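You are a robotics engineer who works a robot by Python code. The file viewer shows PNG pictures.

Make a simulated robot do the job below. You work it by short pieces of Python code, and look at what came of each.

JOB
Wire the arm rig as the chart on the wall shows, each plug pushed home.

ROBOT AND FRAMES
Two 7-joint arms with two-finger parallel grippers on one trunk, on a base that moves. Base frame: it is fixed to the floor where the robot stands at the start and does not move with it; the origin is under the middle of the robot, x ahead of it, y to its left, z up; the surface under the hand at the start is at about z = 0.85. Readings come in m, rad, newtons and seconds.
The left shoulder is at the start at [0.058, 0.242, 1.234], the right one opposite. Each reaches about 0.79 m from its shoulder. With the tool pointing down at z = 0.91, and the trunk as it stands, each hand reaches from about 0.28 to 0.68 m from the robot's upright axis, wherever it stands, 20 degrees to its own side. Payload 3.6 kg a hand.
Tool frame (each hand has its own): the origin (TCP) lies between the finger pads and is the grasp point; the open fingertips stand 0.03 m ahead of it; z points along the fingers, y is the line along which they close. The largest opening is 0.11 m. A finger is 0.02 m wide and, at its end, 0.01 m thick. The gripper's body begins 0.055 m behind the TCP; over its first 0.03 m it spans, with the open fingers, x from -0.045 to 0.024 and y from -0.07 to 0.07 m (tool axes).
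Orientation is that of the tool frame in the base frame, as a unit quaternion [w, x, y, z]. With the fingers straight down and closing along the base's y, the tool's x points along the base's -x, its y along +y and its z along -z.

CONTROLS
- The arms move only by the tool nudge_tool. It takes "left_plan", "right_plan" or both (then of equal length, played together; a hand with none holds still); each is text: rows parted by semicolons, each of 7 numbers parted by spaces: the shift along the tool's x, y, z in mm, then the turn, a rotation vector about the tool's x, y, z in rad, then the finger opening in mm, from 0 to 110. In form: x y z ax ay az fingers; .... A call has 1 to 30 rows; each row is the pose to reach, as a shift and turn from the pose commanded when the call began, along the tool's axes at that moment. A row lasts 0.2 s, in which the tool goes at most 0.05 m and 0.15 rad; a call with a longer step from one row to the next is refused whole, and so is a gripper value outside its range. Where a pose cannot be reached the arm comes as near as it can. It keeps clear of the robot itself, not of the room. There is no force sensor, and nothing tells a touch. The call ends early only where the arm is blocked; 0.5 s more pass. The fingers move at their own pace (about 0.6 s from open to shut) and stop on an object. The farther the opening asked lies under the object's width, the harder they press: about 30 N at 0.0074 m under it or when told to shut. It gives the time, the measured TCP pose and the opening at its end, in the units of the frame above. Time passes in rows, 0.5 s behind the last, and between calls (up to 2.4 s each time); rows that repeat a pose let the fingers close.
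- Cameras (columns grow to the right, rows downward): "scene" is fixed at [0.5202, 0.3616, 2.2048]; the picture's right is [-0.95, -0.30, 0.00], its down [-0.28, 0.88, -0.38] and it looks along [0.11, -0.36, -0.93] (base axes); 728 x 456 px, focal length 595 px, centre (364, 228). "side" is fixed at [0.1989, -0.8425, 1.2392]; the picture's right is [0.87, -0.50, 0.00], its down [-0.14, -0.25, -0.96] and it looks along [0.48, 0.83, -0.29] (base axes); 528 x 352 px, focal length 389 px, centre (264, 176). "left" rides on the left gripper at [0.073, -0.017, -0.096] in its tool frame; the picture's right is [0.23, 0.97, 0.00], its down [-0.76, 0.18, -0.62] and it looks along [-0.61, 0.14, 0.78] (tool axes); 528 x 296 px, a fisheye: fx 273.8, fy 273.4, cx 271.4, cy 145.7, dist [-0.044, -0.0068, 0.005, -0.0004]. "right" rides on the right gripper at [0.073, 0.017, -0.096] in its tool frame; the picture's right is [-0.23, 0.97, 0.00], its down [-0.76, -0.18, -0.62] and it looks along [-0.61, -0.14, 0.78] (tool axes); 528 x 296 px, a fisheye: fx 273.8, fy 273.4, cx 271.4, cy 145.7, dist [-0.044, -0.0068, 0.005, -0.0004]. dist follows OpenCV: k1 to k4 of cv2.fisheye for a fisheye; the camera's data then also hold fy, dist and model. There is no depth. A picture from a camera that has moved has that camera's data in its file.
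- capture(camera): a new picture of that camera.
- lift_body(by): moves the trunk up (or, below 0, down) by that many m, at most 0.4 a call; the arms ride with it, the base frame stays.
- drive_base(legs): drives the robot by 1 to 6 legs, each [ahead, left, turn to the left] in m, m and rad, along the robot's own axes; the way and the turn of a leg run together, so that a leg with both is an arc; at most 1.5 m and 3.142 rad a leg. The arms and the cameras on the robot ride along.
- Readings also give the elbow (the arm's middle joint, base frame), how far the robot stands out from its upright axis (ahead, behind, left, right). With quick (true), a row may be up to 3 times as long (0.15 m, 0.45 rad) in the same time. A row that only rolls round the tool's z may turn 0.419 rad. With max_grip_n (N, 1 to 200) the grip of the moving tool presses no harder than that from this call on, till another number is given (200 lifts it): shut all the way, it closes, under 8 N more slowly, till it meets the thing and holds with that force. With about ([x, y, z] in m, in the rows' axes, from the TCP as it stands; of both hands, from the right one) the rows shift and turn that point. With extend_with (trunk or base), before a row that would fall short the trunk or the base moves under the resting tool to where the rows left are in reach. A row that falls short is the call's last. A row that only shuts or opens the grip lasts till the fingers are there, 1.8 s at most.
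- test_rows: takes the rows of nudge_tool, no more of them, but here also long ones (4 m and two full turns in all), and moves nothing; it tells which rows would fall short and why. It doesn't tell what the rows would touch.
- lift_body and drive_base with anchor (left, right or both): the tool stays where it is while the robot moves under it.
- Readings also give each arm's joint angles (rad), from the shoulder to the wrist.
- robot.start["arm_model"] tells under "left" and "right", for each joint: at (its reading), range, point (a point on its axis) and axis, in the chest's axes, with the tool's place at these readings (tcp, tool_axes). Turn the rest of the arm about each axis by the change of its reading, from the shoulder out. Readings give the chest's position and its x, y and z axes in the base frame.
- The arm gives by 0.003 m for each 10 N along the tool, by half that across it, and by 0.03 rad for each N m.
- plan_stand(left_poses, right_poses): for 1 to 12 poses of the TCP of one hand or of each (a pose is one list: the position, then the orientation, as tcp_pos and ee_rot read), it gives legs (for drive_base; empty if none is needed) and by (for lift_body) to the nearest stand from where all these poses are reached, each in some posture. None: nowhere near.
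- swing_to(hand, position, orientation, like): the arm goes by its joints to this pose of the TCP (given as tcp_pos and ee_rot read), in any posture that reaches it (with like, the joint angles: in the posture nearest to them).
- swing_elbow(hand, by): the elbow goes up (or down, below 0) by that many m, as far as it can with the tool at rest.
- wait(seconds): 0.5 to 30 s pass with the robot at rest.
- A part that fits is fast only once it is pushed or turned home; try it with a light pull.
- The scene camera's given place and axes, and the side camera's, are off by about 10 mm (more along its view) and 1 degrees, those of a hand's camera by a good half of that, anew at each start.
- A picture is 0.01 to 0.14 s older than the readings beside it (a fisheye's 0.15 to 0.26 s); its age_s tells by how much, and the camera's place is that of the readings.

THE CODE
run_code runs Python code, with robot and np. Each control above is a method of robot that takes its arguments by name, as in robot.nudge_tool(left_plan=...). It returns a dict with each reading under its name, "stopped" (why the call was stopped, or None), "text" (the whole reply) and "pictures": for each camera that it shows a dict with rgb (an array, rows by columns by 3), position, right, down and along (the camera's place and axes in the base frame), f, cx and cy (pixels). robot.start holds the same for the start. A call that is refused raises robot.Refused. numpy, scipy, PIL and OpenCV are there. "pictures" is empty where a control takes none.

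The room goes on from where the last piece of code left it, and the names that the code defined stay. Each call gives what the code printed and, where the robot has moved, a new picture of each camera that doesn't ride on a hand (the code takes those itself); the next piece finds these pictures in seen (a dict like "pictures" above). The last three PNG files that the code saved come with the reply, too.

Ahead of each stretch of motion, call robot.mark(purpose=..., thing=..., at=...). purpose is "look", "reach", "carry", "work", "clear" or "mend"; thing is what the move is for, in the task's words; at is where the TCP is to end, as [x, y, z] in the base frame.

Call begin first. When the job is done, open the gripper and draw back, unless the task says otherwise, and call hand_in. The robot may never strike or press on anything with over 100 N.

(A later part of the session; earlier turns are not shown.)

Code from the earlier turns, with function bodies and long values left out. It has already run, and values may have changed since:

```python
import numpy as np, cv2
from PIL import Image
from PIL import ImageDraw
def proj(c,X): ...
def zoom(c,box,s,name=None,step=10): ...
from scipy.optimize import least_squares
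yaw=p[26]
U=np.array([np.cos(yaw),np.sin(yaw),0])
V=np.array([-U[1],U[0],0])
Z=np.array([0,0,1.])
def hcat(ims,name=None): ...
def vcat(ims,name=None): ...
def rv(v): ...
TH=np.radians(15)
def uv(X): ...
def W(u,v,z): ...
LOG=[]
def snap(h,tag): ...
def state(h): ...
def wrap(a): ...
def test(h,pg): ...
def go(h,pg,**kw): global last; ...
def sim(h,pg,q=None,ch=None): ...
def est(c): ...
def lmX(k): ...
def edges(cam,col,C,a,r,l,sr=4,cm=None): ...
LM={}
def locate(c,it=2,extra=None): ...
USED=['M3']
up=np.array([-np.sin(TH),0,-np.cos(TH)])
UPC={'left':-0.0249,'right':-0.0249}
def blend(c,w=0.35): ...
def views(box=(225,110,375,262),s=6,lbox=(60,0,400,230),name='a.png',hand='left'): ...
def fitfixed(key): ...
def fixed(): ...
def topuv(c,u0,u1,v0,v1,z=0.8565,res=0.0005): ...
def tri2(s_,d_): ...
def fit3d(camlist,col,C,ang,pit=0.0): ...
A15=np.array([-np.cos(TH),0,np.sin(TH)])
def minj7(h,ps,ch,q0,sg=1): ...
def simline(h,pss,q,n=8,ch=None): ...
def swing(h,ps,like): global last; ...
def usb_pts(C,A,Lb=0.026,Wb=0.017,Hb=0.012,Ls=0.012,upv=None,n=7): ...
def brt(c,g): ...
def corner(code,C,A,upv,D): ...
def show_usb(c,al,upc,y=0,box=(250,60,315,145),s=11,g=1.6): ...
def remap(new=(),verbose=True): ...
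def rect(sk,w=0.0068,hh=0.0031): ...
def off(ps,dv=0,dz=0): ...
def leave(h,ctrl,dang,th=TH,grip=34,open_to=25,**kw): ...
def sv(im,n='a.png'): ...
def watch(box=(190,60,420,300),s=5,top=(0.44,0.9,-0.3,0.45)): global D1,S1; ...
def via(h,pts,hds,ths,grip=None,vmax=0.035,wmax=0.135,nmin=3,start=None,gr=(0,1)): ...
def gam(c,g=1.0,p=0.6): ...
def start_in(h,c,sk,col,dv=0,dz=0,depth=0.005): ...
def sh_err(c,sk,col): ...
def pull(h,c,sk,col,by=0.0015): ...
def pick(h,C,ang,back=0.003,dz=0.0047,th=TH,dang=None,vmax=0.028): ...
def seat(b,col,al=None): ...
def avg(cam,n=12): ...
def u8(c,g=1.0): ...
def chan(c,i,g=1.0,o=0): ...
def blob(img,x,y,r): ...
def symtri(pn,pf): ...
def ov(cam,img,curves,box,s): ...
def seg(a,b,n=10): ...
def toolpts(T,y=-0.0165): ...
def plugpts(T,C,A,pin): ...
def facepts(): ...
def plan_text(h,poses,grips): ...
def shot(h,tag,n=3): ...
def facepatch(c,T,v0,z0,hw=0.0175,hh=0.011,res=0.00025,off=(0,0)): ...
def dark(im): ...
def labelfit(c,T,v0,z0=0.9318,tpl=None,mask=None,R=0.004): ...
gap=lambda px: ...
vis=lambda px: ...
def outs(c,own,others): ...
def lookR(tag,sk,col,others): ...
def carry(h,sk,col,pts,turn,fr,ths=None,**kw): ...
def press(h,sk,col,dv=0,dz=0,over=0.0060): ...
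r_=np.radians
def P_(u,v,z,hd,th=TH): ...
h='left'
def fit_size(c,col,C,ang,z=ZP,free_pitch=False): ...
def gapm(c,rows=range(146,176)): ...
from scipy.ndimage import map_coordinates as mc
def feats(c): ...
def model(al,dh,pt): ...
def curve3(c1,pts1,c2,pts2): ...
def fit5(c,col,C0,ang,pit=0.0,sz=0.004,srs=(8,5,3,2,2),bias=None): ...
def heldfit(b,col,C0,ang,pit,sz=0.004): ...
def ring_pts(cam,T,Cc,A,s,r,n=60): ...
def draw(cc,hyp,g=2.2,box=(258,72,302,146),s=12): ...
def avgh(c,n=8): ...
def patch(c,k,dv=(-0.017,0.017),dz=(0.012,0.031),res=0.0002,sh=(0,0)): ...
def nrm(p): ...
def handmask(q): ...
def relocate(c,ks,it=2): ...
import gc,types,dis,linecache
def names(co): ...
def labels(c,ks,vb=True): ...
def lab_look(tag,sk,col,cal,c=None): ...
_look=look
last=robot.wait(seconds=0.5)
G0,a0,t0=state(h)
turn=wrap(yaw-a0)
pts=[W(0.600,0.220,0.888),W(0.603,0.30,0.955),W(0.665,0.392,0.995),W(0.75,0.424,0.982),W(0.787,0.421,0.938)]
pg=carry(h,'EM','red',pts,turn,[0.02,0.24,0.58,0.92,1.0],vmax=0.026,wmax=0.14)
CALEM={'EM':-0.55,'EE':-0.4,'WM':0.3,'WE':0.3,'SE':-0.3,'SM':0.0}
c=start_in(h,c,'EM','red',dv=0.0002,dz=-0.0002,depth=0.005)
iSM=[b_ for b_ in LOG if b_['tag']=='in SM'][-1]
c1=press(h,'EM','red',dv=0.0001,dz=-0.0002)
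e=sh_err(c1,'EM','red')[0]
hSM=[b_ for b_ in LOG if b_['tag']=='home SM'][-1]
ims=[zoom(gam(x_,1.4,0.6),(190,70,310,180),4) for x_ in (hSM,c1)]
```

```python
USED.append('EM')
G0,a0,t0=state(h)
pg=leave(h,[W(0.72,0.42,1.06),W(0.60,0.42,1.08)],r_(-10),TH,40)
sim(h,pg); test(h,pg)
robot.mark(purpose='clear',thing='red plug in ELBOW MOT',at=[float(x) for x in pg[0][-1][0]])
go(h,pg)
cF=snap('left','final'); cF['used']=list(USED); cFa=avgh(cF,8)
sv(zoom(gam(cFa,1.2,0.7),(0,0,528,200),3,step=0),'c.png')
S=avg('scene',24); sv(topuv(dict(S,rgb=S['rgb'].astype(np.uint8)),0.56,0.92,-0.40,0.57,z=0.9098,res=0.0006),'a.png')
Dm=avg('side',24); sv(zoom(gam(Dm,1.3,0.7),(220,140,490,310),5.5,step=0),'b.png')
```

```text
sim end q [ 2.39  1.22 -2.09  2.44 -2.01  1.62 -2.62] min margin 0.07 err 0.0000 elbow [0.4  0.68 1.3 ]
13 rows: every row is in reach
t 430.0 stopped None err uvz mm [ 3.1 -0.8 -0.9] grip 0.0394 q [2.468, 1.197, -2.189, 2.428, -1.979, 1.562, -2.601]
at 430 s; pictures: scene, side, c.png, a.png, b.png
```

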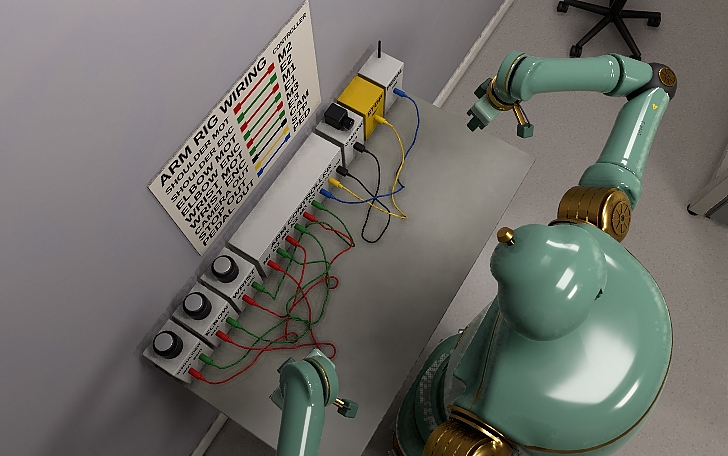

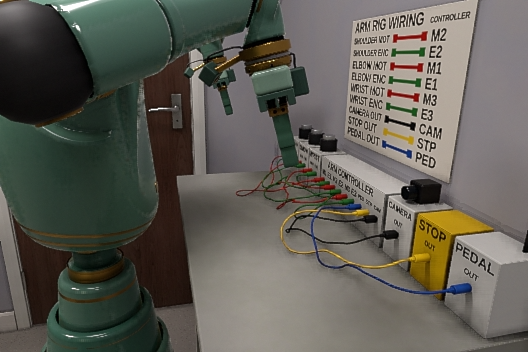

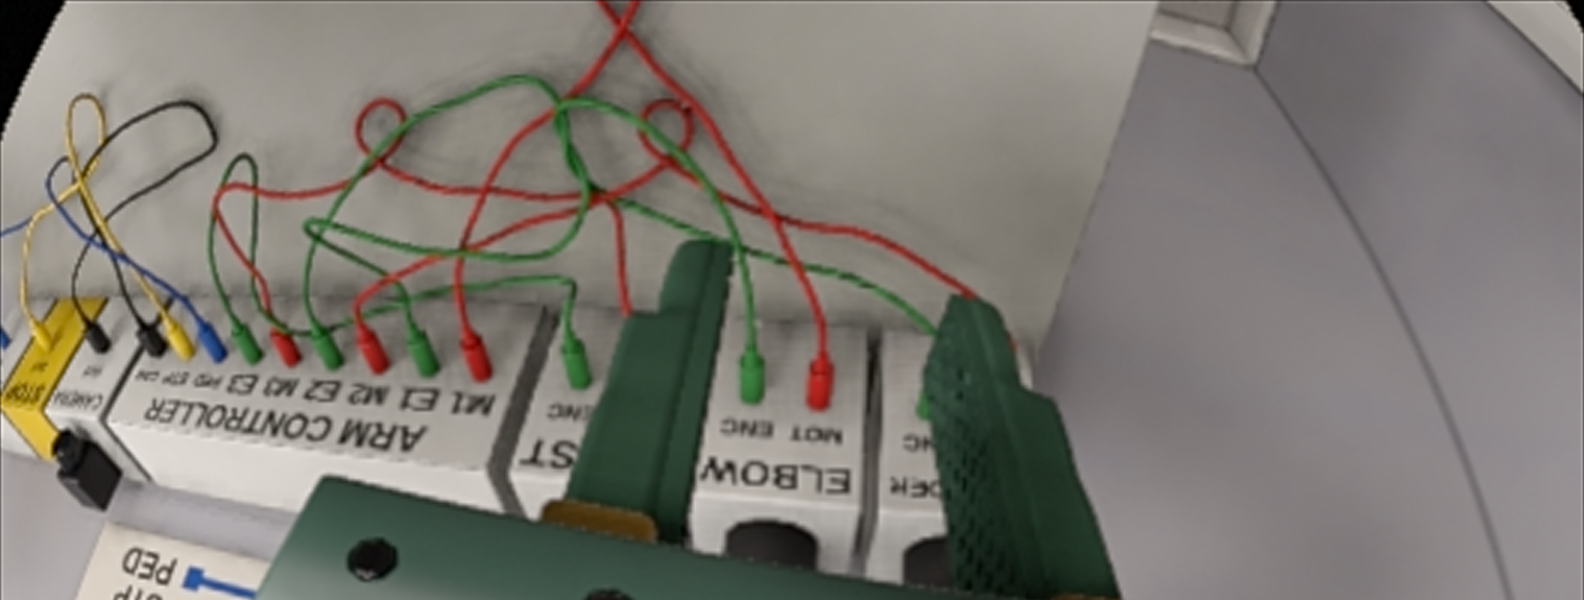

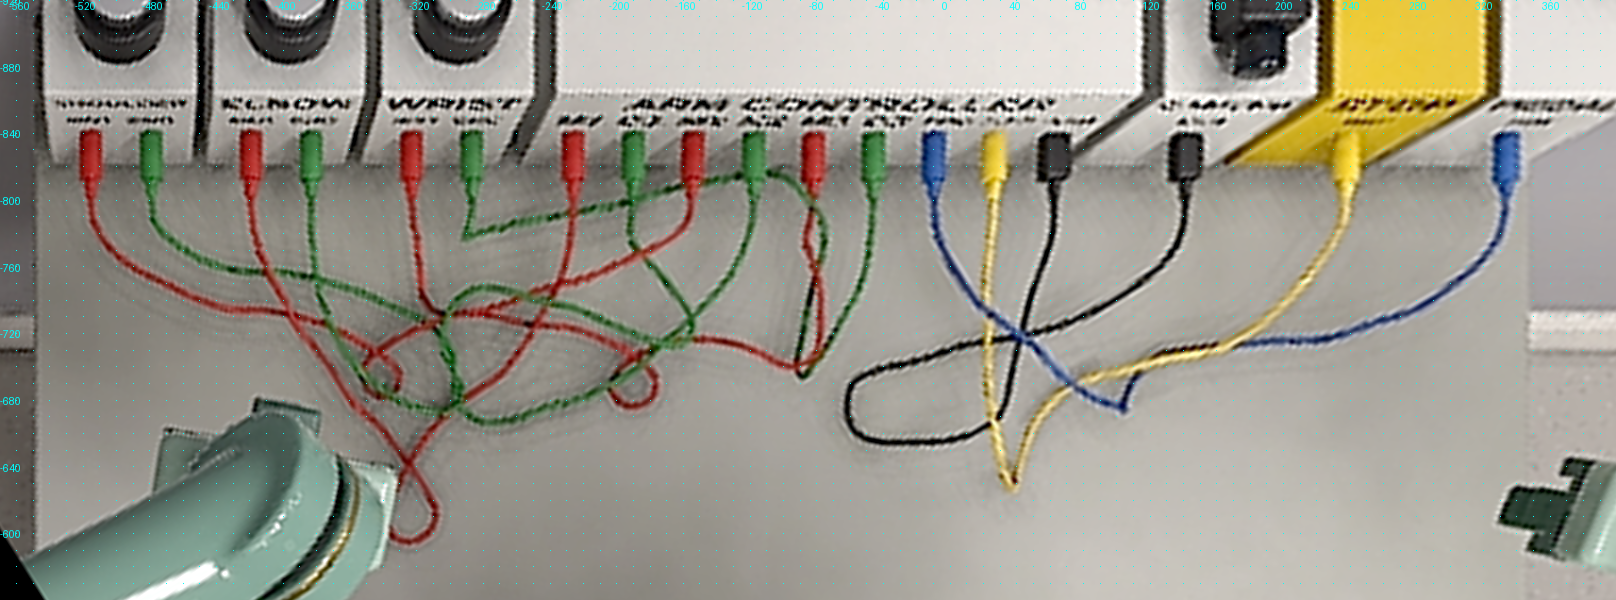

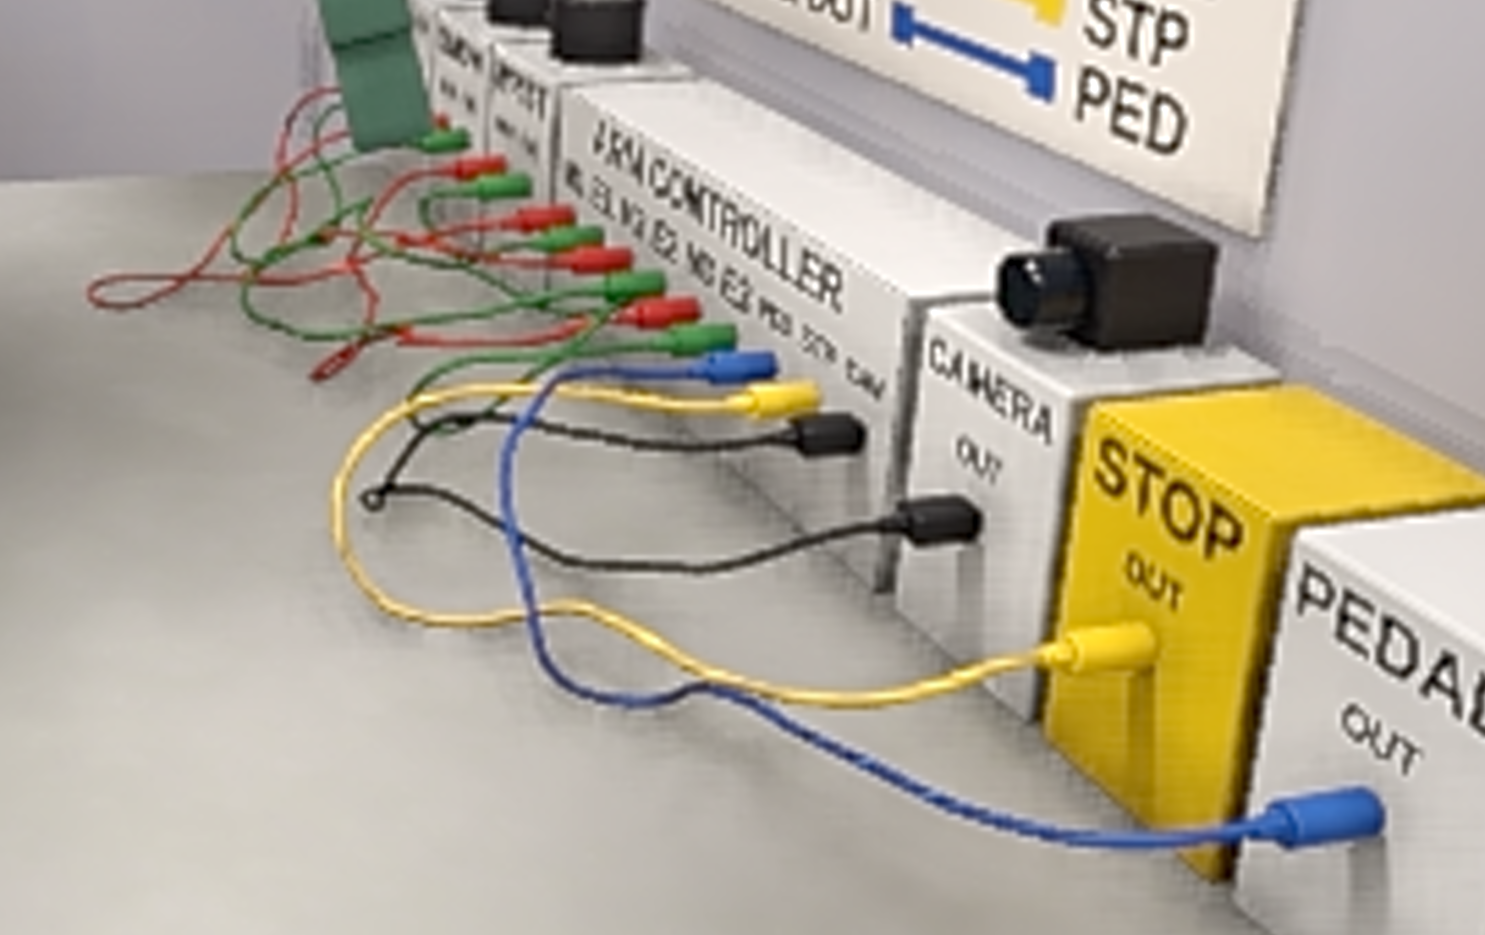

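```python
S=avg('scene',40)
order=['SM','SE','EM','EE','WM','WE','M1','E1','M2','E2','M3','E3','PED','STP','CAM','CAMERA','STOP','PEDAL']
cols=dict(zip(order,['red','grn']*6+['blu','yel','blk','blk','yel','blu']))
us=np.arange(-0.045,0.008,0.0001); tiles=[]
for k in order:
    def prof(dv): 
        q=proj(S,lmX(k)+U*us[:,None]+V*dv); return np.array([mc(S['rgb'][...,i],[q[:,1],q[:,0]],order=3) for i in range(3)]).T
    vs=np.arange(0.012,-0.0121,-0.0002); im=np.array([prof(v) for v in vs]).transpose(1,0,2)[::-1][::2]
    t=Image.fromarray((255*np.clip(im/255*1.5,0,1)**0.65).astype(np.uint8)); d=ImageDraw.Draw(t); d.text((2,2),k,fill=(255,0,255))
    for u_ in (0.002,-0.0265): y=(0.008-u_)/0.0002; d.line([0,y,12,y],fill=(0,255,255)); d.line([108,y,120,y],fill=(0,255,255))
    tiles.append(t.resize((170,372),Image.BICUBIC))
    p=np.mean([prof(v) for v in (-0.002,0,0.002)],0); g=np.minimum(p[:,2] if cols[k]!='blu' else p[:,0],255)
    lo=np.median(g[(us>-0.015)&(us<-0.005)]); hi=np.median(g[us>0.005]); i=np.where((us>-0.005)&(g>(lo+hi)/2))[0]
    print(k,'front edge mm %.1f'%(us[i[0]]*1e3) if len(i) and hi-lo>12 else 'low contrast')
sv(vcat([hcat(tiles[:9]),hcat(tiles[9:])]),'a.png')
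Dm=avg('side',16); sv(zoom(gam(Dm,1.1,0.9),(340,0,485,185),6,step=0),'b.png')
print(last['left_grip_width'],last['right_grip_width'],uv(np.array(last['left_tcp_pos'])).round(3),uv(np.array(last['right_tcp_pos'])).round(3))
```

```text
SM front edge mm 2.6
SE front edge mm 2.3
EM front edge mm 2.2
EE front edge mm 1.8
WM front edge mm 1.9
WE front edge mm 1.8
M1 front edge mm 1.2
E1 front edge mm 2.0
M2 low contrast
E2 low contrast
M3 front edge mm 0.7
E3 front edge mm 1.2
PED front edge mm 1.6
STP front edge mm 1.5
CAM front edge mm 0.6
CAMERA front edge mm 0.7
STOP low contrast
PEDAL front edge mm 1.1
0.0394 0.0335 [0.596 0.42  1.105] [ 0.574 -0.239  1.125]
at 430 s; pictures: a.png, b.png
```

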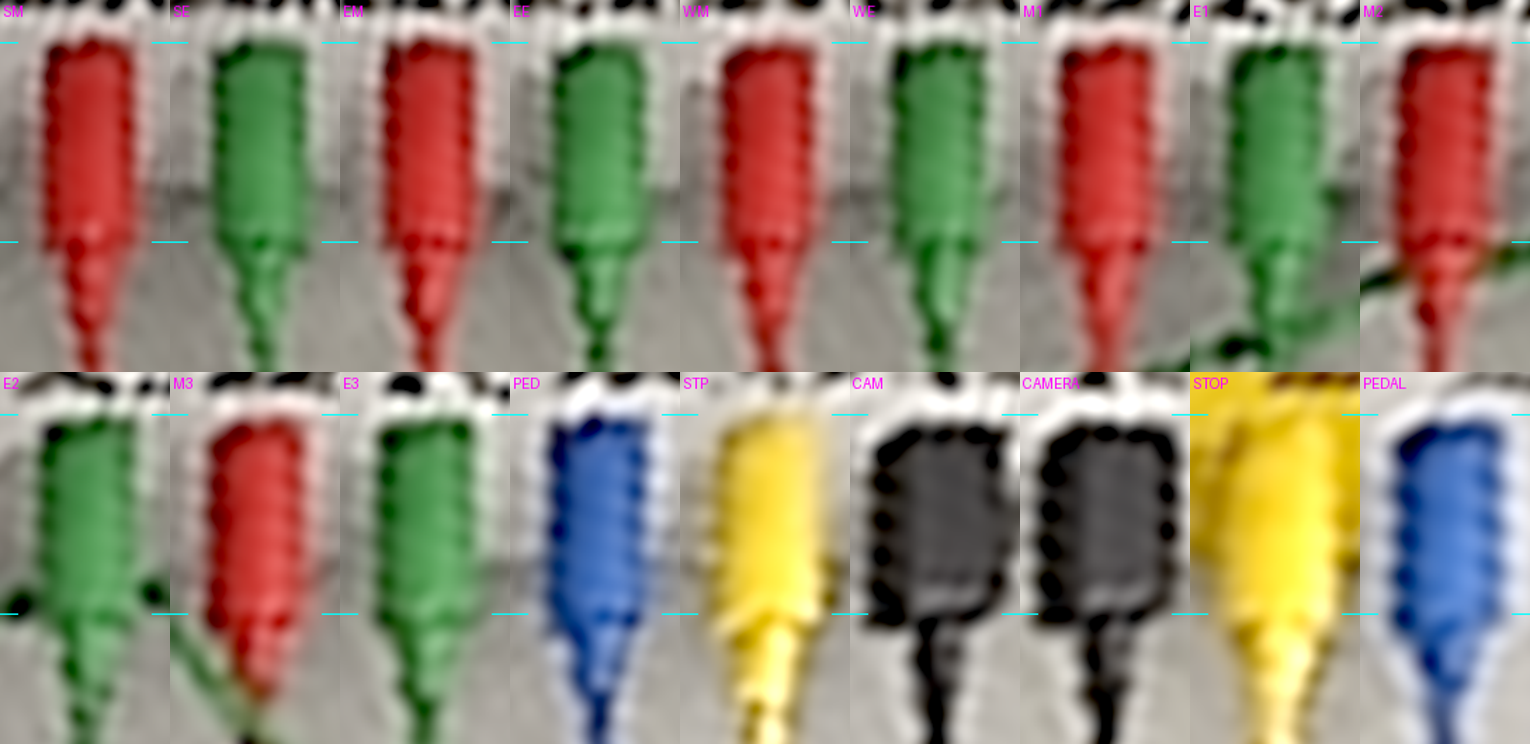

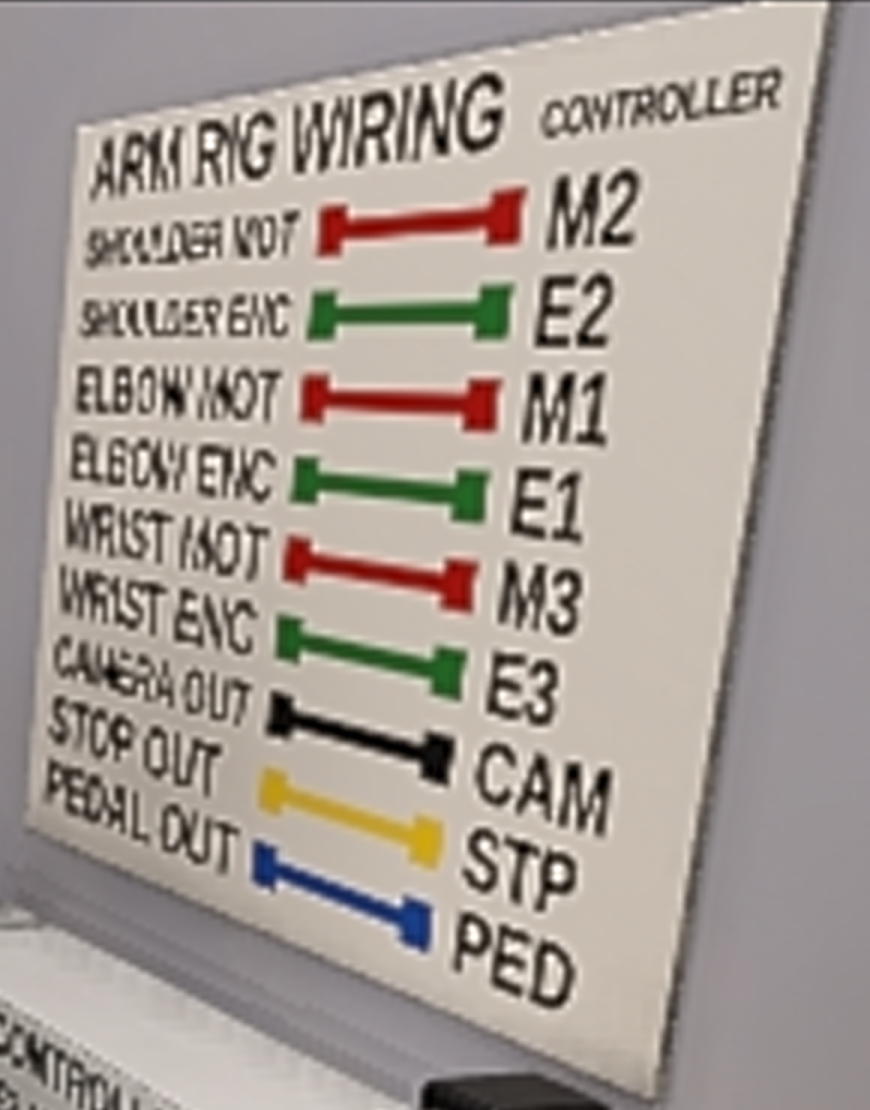

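```python
def rimgap(c,k):
    cam=est(c); n=cam['position']-lmX(k); n=n-U*(n@U); n/=np.linalg.norm(n); t=np.cross(U,n)
    us=np.arange(-0.008,0.006,0.00005); rgb=c['rgb'].astype(float); P=[]
    for a_ in (-0.25,0,0.25):
        q=proj(cam,lmX(k)+U*us[:,None]+0.0064*(n*np.cos(a_)+t*np.sin(a_)))
        if not handmask(q).all() or q[:,1].min()<2 or q[:,0].min()<12 or q[:,0].max()>505: return None
        P.append(np.array([mc(rgb[...,i],[q[:,1],q[:,0]],order=3) for i in range(3)]).T)
    p=np.mean(P,0); g=p[:,2] if cols[k]!='blu' else p[:,0]
    lo=np.median(g[us<-0.004]); hi=np.median(g[us>0.003])
    if hi-lo<15: return None
    return round(float(us[np.argmax(g>(lo+hi)/2)]*1e3),1)
for tg in ['pre E2','home E2 b','pre E1','home E1','pre M2 b','home M2','hover grnA2','home SE','home EE','home EM']:
    cc=[b_ for b_ in LOG if b_['tag']==tg][-1]
    ks=[k for k in order if k in cc.get('used',[]) and abs(LM[k]['v']-uv(cc['T'][0])[1])<0.17]
    print(tg,{k:rimgap(cc,k) for k in ks if rimgap(cc,k) is not None})
```

```text
pre E2 {'WE': 0.7, 'M1': 0.8, 'M3': 0.2, 'E3': 0.7, 'PED': 0.9, 'STP': 0.7}
home E2 b {'WE': 0.9, 'M1': 1.0, 'M3': 0.7, 'E3': 0.5, 'PED': 0.6, 'STP': 0.7}
pre E1 {'WM': 0.9, 'WE': 1.2, 'E2': 1.1, 'M3': 0.1, 'E3': 0.5}
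home E1 {'WM': 1.1, 'WE': 1.2, 'E2': 0.9, 'M3': -0.0, 'E3': 0.6}
pre M2 b {'WM': 0.8, 'WE': 1.1, 'M1': 1.2, 'E2': 1.5, 'M3': -0.1, 'E3': 0.7, 'PED': 0.8}
home M2 {'WM': 0.8, 'WE': 0.9, 'M1': 1.1, 'E2': 1.2, 'M3': -0.1, 'E3': 0.5, 'PED': 0.6}
hover grnA2 {'SE': 0.1, 'WE': -0.1, 'M1': 0.9}
home SE {'WM': 0.8}
home EE {'SM': 0.4, 'SE': 0.4, 'WM': 0.4, 'WE': 0.4, 'M1': 0.8}
home EM {'SM': 0.6, 'SE': 0.5, 'EE': 0.7, 'WM': 0.6, 'WE': 0.5}
at 430 s; pictures: none, as the robot has not moved
```

```python
def mvfit(k,pics,show=False):
    col=cols[k]; r,l=0.0065,0.0135; x=np.zeros(5)
    def geo(x):
        Rm=rv(Z*x[3])@rv(V*x[4]); A=Rm@U; return lmX(k)+U*x[0]+V*x[1]+Z*x[2]-A*l,A,Rm
    for s_ in (3,2,2):
        Cc,A,R0=geo(x); E=[]
        for cc in pics:
            cam=est(cc)
            try: e=edges(cam,col,Cc,A,r,l,sr=s_)
            except Exception: continue
            if len(e['S'])<14: continue
            m=handmask(e['px']) if cc['hand']=='left' else np.ones(len(e['S']),bool)
            if m.sum()>=14: E.append((cam,{kk:e[kk][m] for kk in('S','E','px','n')},cc))
        if not E: return None
        def f(x):
            Cc,A,Rm=geo(x)
            return np.concatenate([(((proj(cam,Cc+e['S'][:,None]*l*A+r*e['E']@(Rm@R0.T).T)-e['px'])*e['n']).sum(1))/0.4 for cam,e,_ in E]+[x/[2e-3,5e-4,1e-3,.1,.1]])
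        s=least_squares(f,x,x_scale=[1e-3]*3+[.05]*2,loss='cauchy',f_scale=1.0); x=s.x
    print(k,'u,v,z mm',(x[:3]*1e3).round(2),'yaw,pitch deg',np.degrees(x[3:]).round(1),'views',len(E),'rms %.2f'%(np.std(s.fun)*.4))
    return x
tags=['pre E2','in E2','home E2 b','pre E1','in E1','home E1','pre M2 b','in M2','home M2','hover grnA2','pre EE','home EE','pre EM','home EM','pre SE','home SE']
PICS=[[b_ for b_ in LOG if b_['tag']==t][-1] for t in tags]
for k in order[:14]:
    mvfit(k,[cc for cc in PICS if k in cc.get('used',[]) and abs(LM[k]['v']-uv(cc['T'][0])[1])<0.165])
print('M3 over time')
for cc in LOG:
    if cc['hand']=='left' and 'T' in cc and 'M3' in cc.get('used',[]) and abs(LM['M3']['v']-uv(cc['T'][0])[1])<0.16 and uv(cc['T'][0])[0]>0.74: print(cc['i'],cc['tag'],rimgap(cc,'M3'),end=' | ')
g=lambda t:[b_ for b_ in LOG if b_['tag']==t][-1]
sv(hcat([zoom(gam(g(t),1.5,0.6),bx,7) for t,bx in [('home E2 b',(185,55,240,145)),('home EM',(185,55,240,145)),('pre E1',(55,65,185,155))]]),'a.png')
sv(hcat([zoom(gam(g(t),1.5,0.6),(245,70,305,175),5) for t in ['home M3','home2 M3','pull M3','pull WM','pull SM']]),'b.png')
```

```text
SM u,v,z mm [-0.41  0.25 -0.15] yaw,pitch deg [1.7 1.7] views 5 rms 0.25
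SE u,v,z mm [ 0.29  0.98 -1.04] yaw,pitch deg [2.  1.5] views 5 rms 0.37
EE u,v,z mm [ 1.18 -0.27 -1.21] yaw,pitch deg [ 0.2 -1.2] views 2 rms 0.31
WM u,v,z mm [ 0.02 -0.04 -0.26] yaw,pitch deg [ 0.3 -0.2] views 9 rms 0.24
WE u,v,z mm [-0.25 -0.11 -0.32] yaw,pitch deg [1.  0.1] views 11 rms 0.45
M1 u,v,z mm [ 0.05 -0.07 -0.13] yaw,pitch deg [-0.2 -0.8] views 11 rms 0.32
E1 u,v,z mm [ 1.53  0.62 -0.87] yaw,pitch deg [-0.9 -1.8] views 1 rms 0.32
E2 u,v,z mm [-0.49  0.02  0.41] yaw,pitch deg [ 0.1 -1.5] views 6 rms 0.51
M3 u,v,z mm [-1.01 -0.17  0.26] yaw,pitch deg [-0.7 -0.8] views 9 rms 0.33
E3 u,v,z mm [-0.19 -0.52 -0.28] yaw,pitch deg [-1.1  1. ] views 9 rms 0.34
PED u,v,z mm [-0.04 -0.47 -0.  ] yaw,pitch deg [-1.2  1.6] views 6 rms 0.30
STP u,v,z mm [-1.98  1.69  1.63] yaw,pitch deg [-0.3  0. ] views 3 rms 0.45
M3 over time
25 watch 0.6 | 27 grasp k1 None | 34 pre CAM 0.6 | 35 in CAM 0.4 | 36 home CAM 0.5 | 37 pull CAM 0.5 | 43 pre E3 None | 44 in E3 None | 45 home E3 None | 46 pull E3 None | 117 pre E2 0.2 | 118 in E2 0.8 | 119 home E2 0.9 | 120 home E2 b 0.7 | 121 pull E2 1.1 | 125 pre E1 0.1 | 126 in E1 -0.0 | 127 home E1 -0.0 | 128 pull E1 0.0 | 134 pre M2 -0.1 | 135 pre M2 b -0.1 | 136 in M2 -0.1 | 137 home M2 -0.1 | 138 pull M2 -0.0 |
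at 430 s; pictures: a.png, b.png
```

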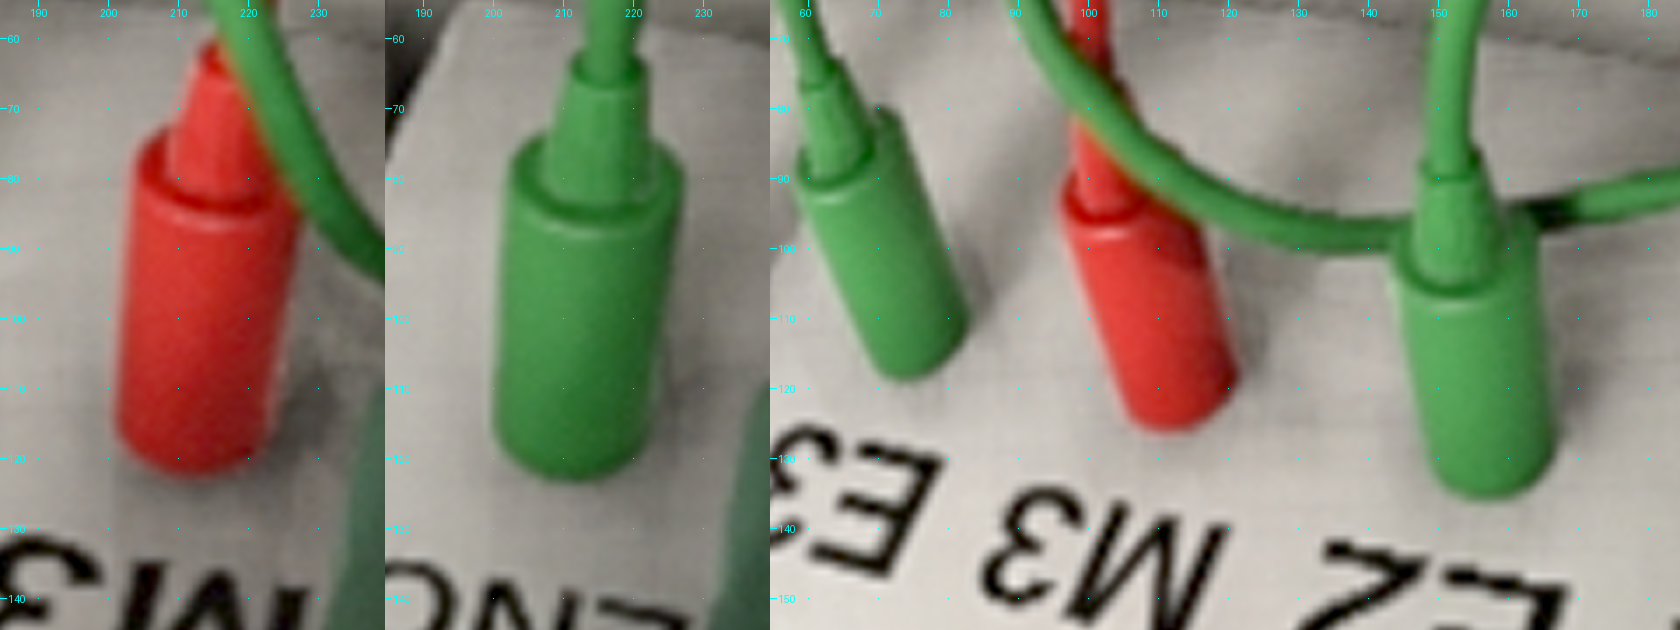

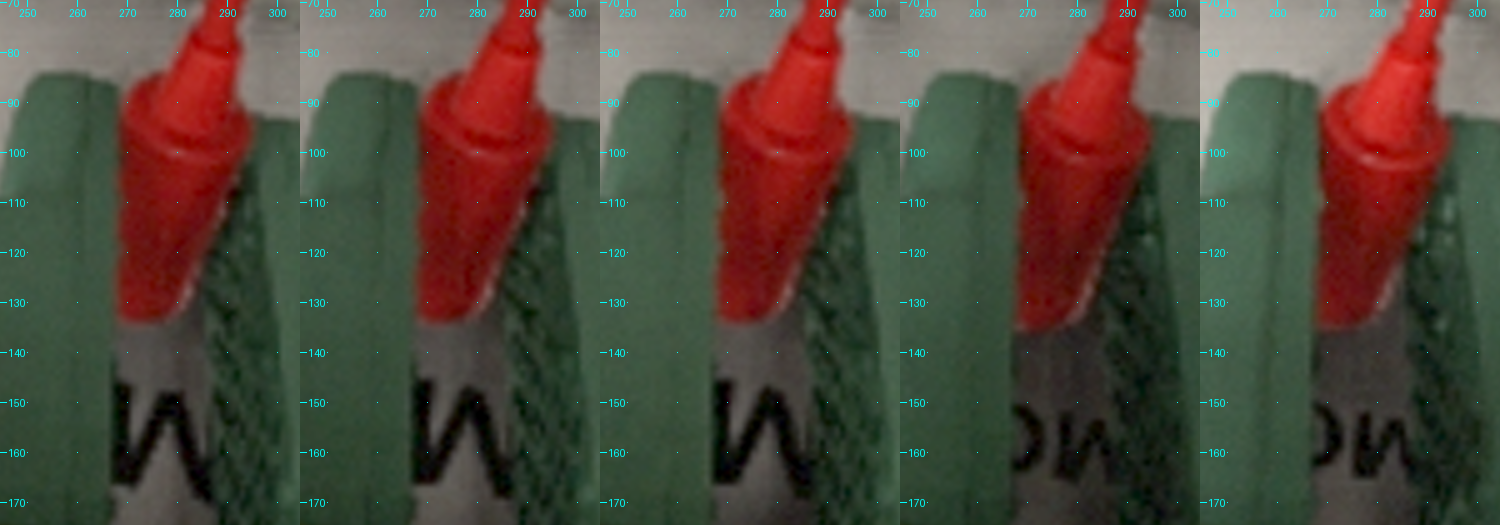

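```python
def rim2(c,k,angs=(0.25,0.4),ch='red'):
    cam=est(c); n=cam['position']-lmX(k); n=n-U*(n@U); n/=np.linalg.norm(n); t=np.cross(U,n); t*=np.sign(t@V)
    us=np.arange(-0.008,0.006,0.00005); rgb=c['rgb'].astype(float); P=[]
    for a_ in angs:
        q=proj(cam,lmX(k)+U*us[:,None]+0.0064*(n*np.cos(a_)+t*np.sin(a_))); P.append(np.array([mc(rgb[...,i],[q[:,1],q[:,0]],order=3) for i in range(3)]).T)
    p=np.mean(P,0); s=p.sum(1); g=(p[:,0] if cols[k]=='red' else p[:,1])/s
    lo=np.median(g[us<-0.004]); hi=np.median(g[us>0.003]); return round(float(us[np.argmax(g<(lo+hi)/2)]*1e3),2)
for t,k in [('home M3','M3'),('home2 M3','M3'),('pull M3','M3'),('home WM','WM'),('pull WM','WM'),('home SM','SM'),('pull SM','SM'),('home EM','EM'),('pull EM','EM')]:
    cc=g(t)
    if 'T' not in cc: locate(cc)
    print('held',t,rim2(cc,k))
for k in ['M3','M1','WM','SM']:
    print(k,[(cc['tag'],round(float(uv(est(cc)['position']-lmX(k))[1]*1e3)),rim2(cc,k,(-0.2,0,0.2))) for cc in LOG if cc['hand']=='left' and 'T' in cc and k in cc.get('used',[]) and cc['tag'].startswith(('pre','pull')) and rimgap(cc,k) is not None and abs(LM[k]['v']-uv(cc['T'][0])[1])<0.16])
# side camera: body centre along u, against the map
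Dm=avg('side',60); res={}
for k in ['WM','WE','M1','E1','M2','E2','M3','E3','PED','STP']:
    us=np.arange(-0.012,0.012,0.0001); P=[]
    for dz in (-0.001,0.001,0.003):
        q=proj(Dm,lmX(k)+U*us[:,None]+Z*dz); P.append(np.array([mc(Dm['rgb'][...,i],[q[:,1],q[:,0]],order=1) for i in range(3)]).T)
    p=np.mean(P,0); gg=p[:,2] if cols[k]!='blu' else p[:,0]; lo=np.median(gg[us<-0.006]); hi=np.median(gg[us>0.008]); res[k]=round(float(us[np.argmax(gg>(lo+hi)/2)]*1e3),1)
print('side',res)
```

```text
held home M3 -0.6
held home2 M3 0.6
held pull M3 -0.05
held home WM 0.7
held pull WM 0.9
held home SM 0.75
held pull SM 0.55
held home EM 0.8
held pull EM 0.8
M3 [('pre CAM', -166, -0.25), ('pull CAM', -165, -0.35), ('pre E2', 15, -0.35), ('pull E2', 15, -0.15), ('pre E1', 88, -0.75), ('pull E1', 86, -0.6), ('pre M2', 51, -0.95), ('pre M2 b', 51, -0.9), ('pull M2', 52, -0.55)]
M1 [('pre E2', -129, -0.0), ('pull E2', -129, 0.2), ('pre M2', -93, 0.6), ('pre M2 b', -93, 0.6), ('pull M2', -92, 0.3), ('pre EE', 138, -0.0), ('pull EE', 137, -0.2)]
WM [('pre SE', 136, -0.05), ('pre SE', 135, -0.05), ('pull SE', 135, 0.15), ('pre E1', -153, -0.0), ('pull E1', -155, 0.15), ('pre EE', 41, -0.15), ('pull EE', 39, -0.1), ('pre EM', 76, -0.0), ('pull EM', 76, 0.05)]
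SM [('pre EE', -152, -0.4), ('pull EE', -153, -0.2), ('pre EM', -116, -0.05), ('pull EM', -117, -0.15)]
side {'WM': 2.1, 'WE': 2.9, 'M1': 2.5, 'E1': 2.2, 'M2': 1.7, 'E2': 2.4, 'M3': 2.1, 'E3': 2.2, 'PED': 2.3, 'STP': 2.3}
at 430 s; pictures: none, as the robot has not moved
```

```python
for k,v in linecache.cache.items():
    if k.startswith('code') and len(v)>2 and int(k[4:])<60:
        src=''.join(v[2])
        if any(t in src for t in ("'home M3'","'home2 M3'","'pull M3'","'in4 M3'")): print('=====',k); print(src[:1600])
for t in ['in4 M3','home M3','home2 M3','pull M3']:
    cc=g(t); print(t,'tcp read',(uv(cc['tcp']-lmX('M3'))*1e3).round(1),'located',(uv(cc['T'][0]-lmX('M3'))*1e3).round(1),'tilt %.2f'%np.degrees(np.arccos(-cc['T'][1][2,2])),list(cc.get('lm',{})))
for t,k in [('home SM','SM'),('pull SM','SM'),('home EM','EM'),('pull EM','EM'),('home WM','WM'),('pull WM','WM')]:
    cc=g(t); print(t,'located',(uv(cc['T'][0]-lmX(k))*1e3).round(1),'tilt %.2f'%np.degrees(np.arccos(-cc['T'][1][2,2])))
```

```text
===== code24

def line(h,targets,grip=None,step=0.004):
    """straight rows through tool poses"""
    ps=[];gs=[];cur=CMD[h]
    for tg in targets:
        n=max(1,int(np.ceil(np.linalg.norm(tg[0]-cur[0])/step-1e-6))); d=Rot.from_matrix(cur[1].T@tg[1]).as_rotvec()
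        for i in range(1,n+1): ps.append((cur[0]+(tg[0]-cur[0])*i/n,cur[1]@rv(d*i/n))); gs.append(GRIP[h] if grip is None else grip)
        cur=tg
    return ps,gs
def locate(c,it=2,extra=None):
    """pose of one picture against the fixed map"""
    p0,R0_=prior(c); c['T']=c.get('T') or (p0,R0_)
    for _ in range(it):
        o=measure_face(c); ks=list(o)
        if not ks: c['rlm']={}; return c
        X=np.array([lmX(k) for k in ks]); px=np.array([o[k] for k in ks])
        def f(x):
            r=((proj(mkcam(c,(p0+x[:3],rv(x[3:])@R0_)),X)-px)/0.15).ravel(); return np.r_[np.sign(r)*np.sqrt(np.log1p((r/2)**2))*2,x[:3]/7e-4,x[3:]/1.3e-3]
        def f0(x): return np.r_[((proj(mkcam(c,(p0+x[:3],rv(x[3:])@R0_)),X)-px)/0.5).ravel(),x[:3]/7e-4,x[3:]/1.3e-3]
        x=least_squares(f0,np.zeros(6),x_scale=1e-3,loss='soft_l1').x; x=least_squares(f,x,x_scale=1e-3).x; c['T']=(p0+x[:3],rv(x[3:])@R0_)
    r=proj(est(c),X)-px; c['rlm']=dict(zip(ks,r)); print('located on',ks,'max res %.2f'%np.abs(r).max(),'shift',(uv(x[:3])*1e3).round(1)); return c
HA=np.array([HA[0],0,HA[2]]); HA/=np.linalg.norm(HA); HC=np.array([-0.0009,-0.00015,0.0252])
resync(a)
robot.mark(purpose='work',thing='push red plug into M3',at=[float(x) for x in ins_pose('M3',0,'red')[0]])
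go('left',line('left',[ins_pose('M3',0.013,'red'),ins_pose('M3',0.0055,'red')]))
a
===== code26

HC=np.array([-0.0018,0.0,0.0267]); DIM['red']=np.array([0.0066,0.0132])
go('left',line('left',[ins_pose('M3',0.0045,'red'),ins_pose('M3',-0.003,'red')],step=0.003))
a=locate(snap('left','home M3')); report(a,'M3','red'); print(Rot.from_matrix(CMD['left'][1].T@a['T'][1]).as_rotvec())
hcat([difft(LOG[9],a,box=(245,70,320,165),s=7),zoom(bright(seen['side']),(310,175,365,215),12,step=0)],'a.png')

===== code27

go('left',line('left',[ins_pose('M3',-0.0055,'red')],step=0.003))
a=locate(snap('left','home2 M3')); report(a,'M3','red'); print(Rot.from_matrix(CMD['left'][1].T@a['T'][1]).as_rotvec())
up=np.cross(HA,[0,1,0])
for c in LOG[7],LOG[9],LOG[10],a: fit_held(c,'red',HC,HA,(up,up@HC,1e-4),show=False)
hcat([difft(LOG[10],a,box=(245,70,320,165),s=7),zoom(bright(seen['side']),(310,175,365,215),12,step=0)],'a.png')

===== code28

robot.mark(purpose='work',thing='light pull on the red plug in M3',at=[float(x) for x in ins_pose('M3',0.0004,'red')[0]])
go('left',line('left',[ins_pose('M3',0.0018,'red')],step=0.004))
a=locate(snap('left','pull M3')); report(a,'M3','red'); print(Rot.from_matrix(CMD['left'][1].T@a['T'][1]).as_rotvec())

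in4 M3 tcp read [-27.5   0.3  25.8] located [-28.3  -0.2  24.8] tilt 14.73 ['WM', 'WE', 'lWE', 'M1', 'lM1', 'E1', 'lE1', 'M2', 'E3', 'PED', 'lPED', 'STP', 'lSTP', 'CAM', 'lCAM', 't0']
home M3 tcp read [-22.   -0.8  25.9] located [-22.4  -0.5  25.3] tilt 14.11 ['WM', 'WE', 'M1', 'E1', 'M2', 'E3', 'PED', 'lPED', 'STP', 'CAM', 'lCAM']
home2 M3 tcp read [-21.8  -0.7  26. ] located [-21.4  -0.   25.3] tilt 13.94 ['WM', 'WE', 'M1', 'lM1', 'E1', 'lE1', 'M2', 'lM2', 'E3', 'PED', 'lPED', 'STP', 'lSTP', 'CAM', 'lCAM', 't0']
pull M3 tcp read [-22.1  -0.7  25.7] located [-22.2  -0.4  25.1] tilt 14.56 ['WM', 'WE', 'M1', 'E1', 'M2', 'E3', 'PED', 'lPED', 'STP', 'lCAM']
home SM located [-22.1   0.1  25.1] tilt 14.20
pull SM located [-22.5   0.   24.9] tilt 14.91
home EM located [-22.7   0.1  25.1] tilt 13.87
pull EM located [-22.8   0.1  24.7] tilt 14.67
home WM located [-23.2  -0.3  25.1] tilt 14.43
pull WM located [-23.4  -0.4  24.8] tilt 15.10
at 430 s; pictures: none, as the robot has not moved
```

Request:
hand_in()

```text
Handed in.
```

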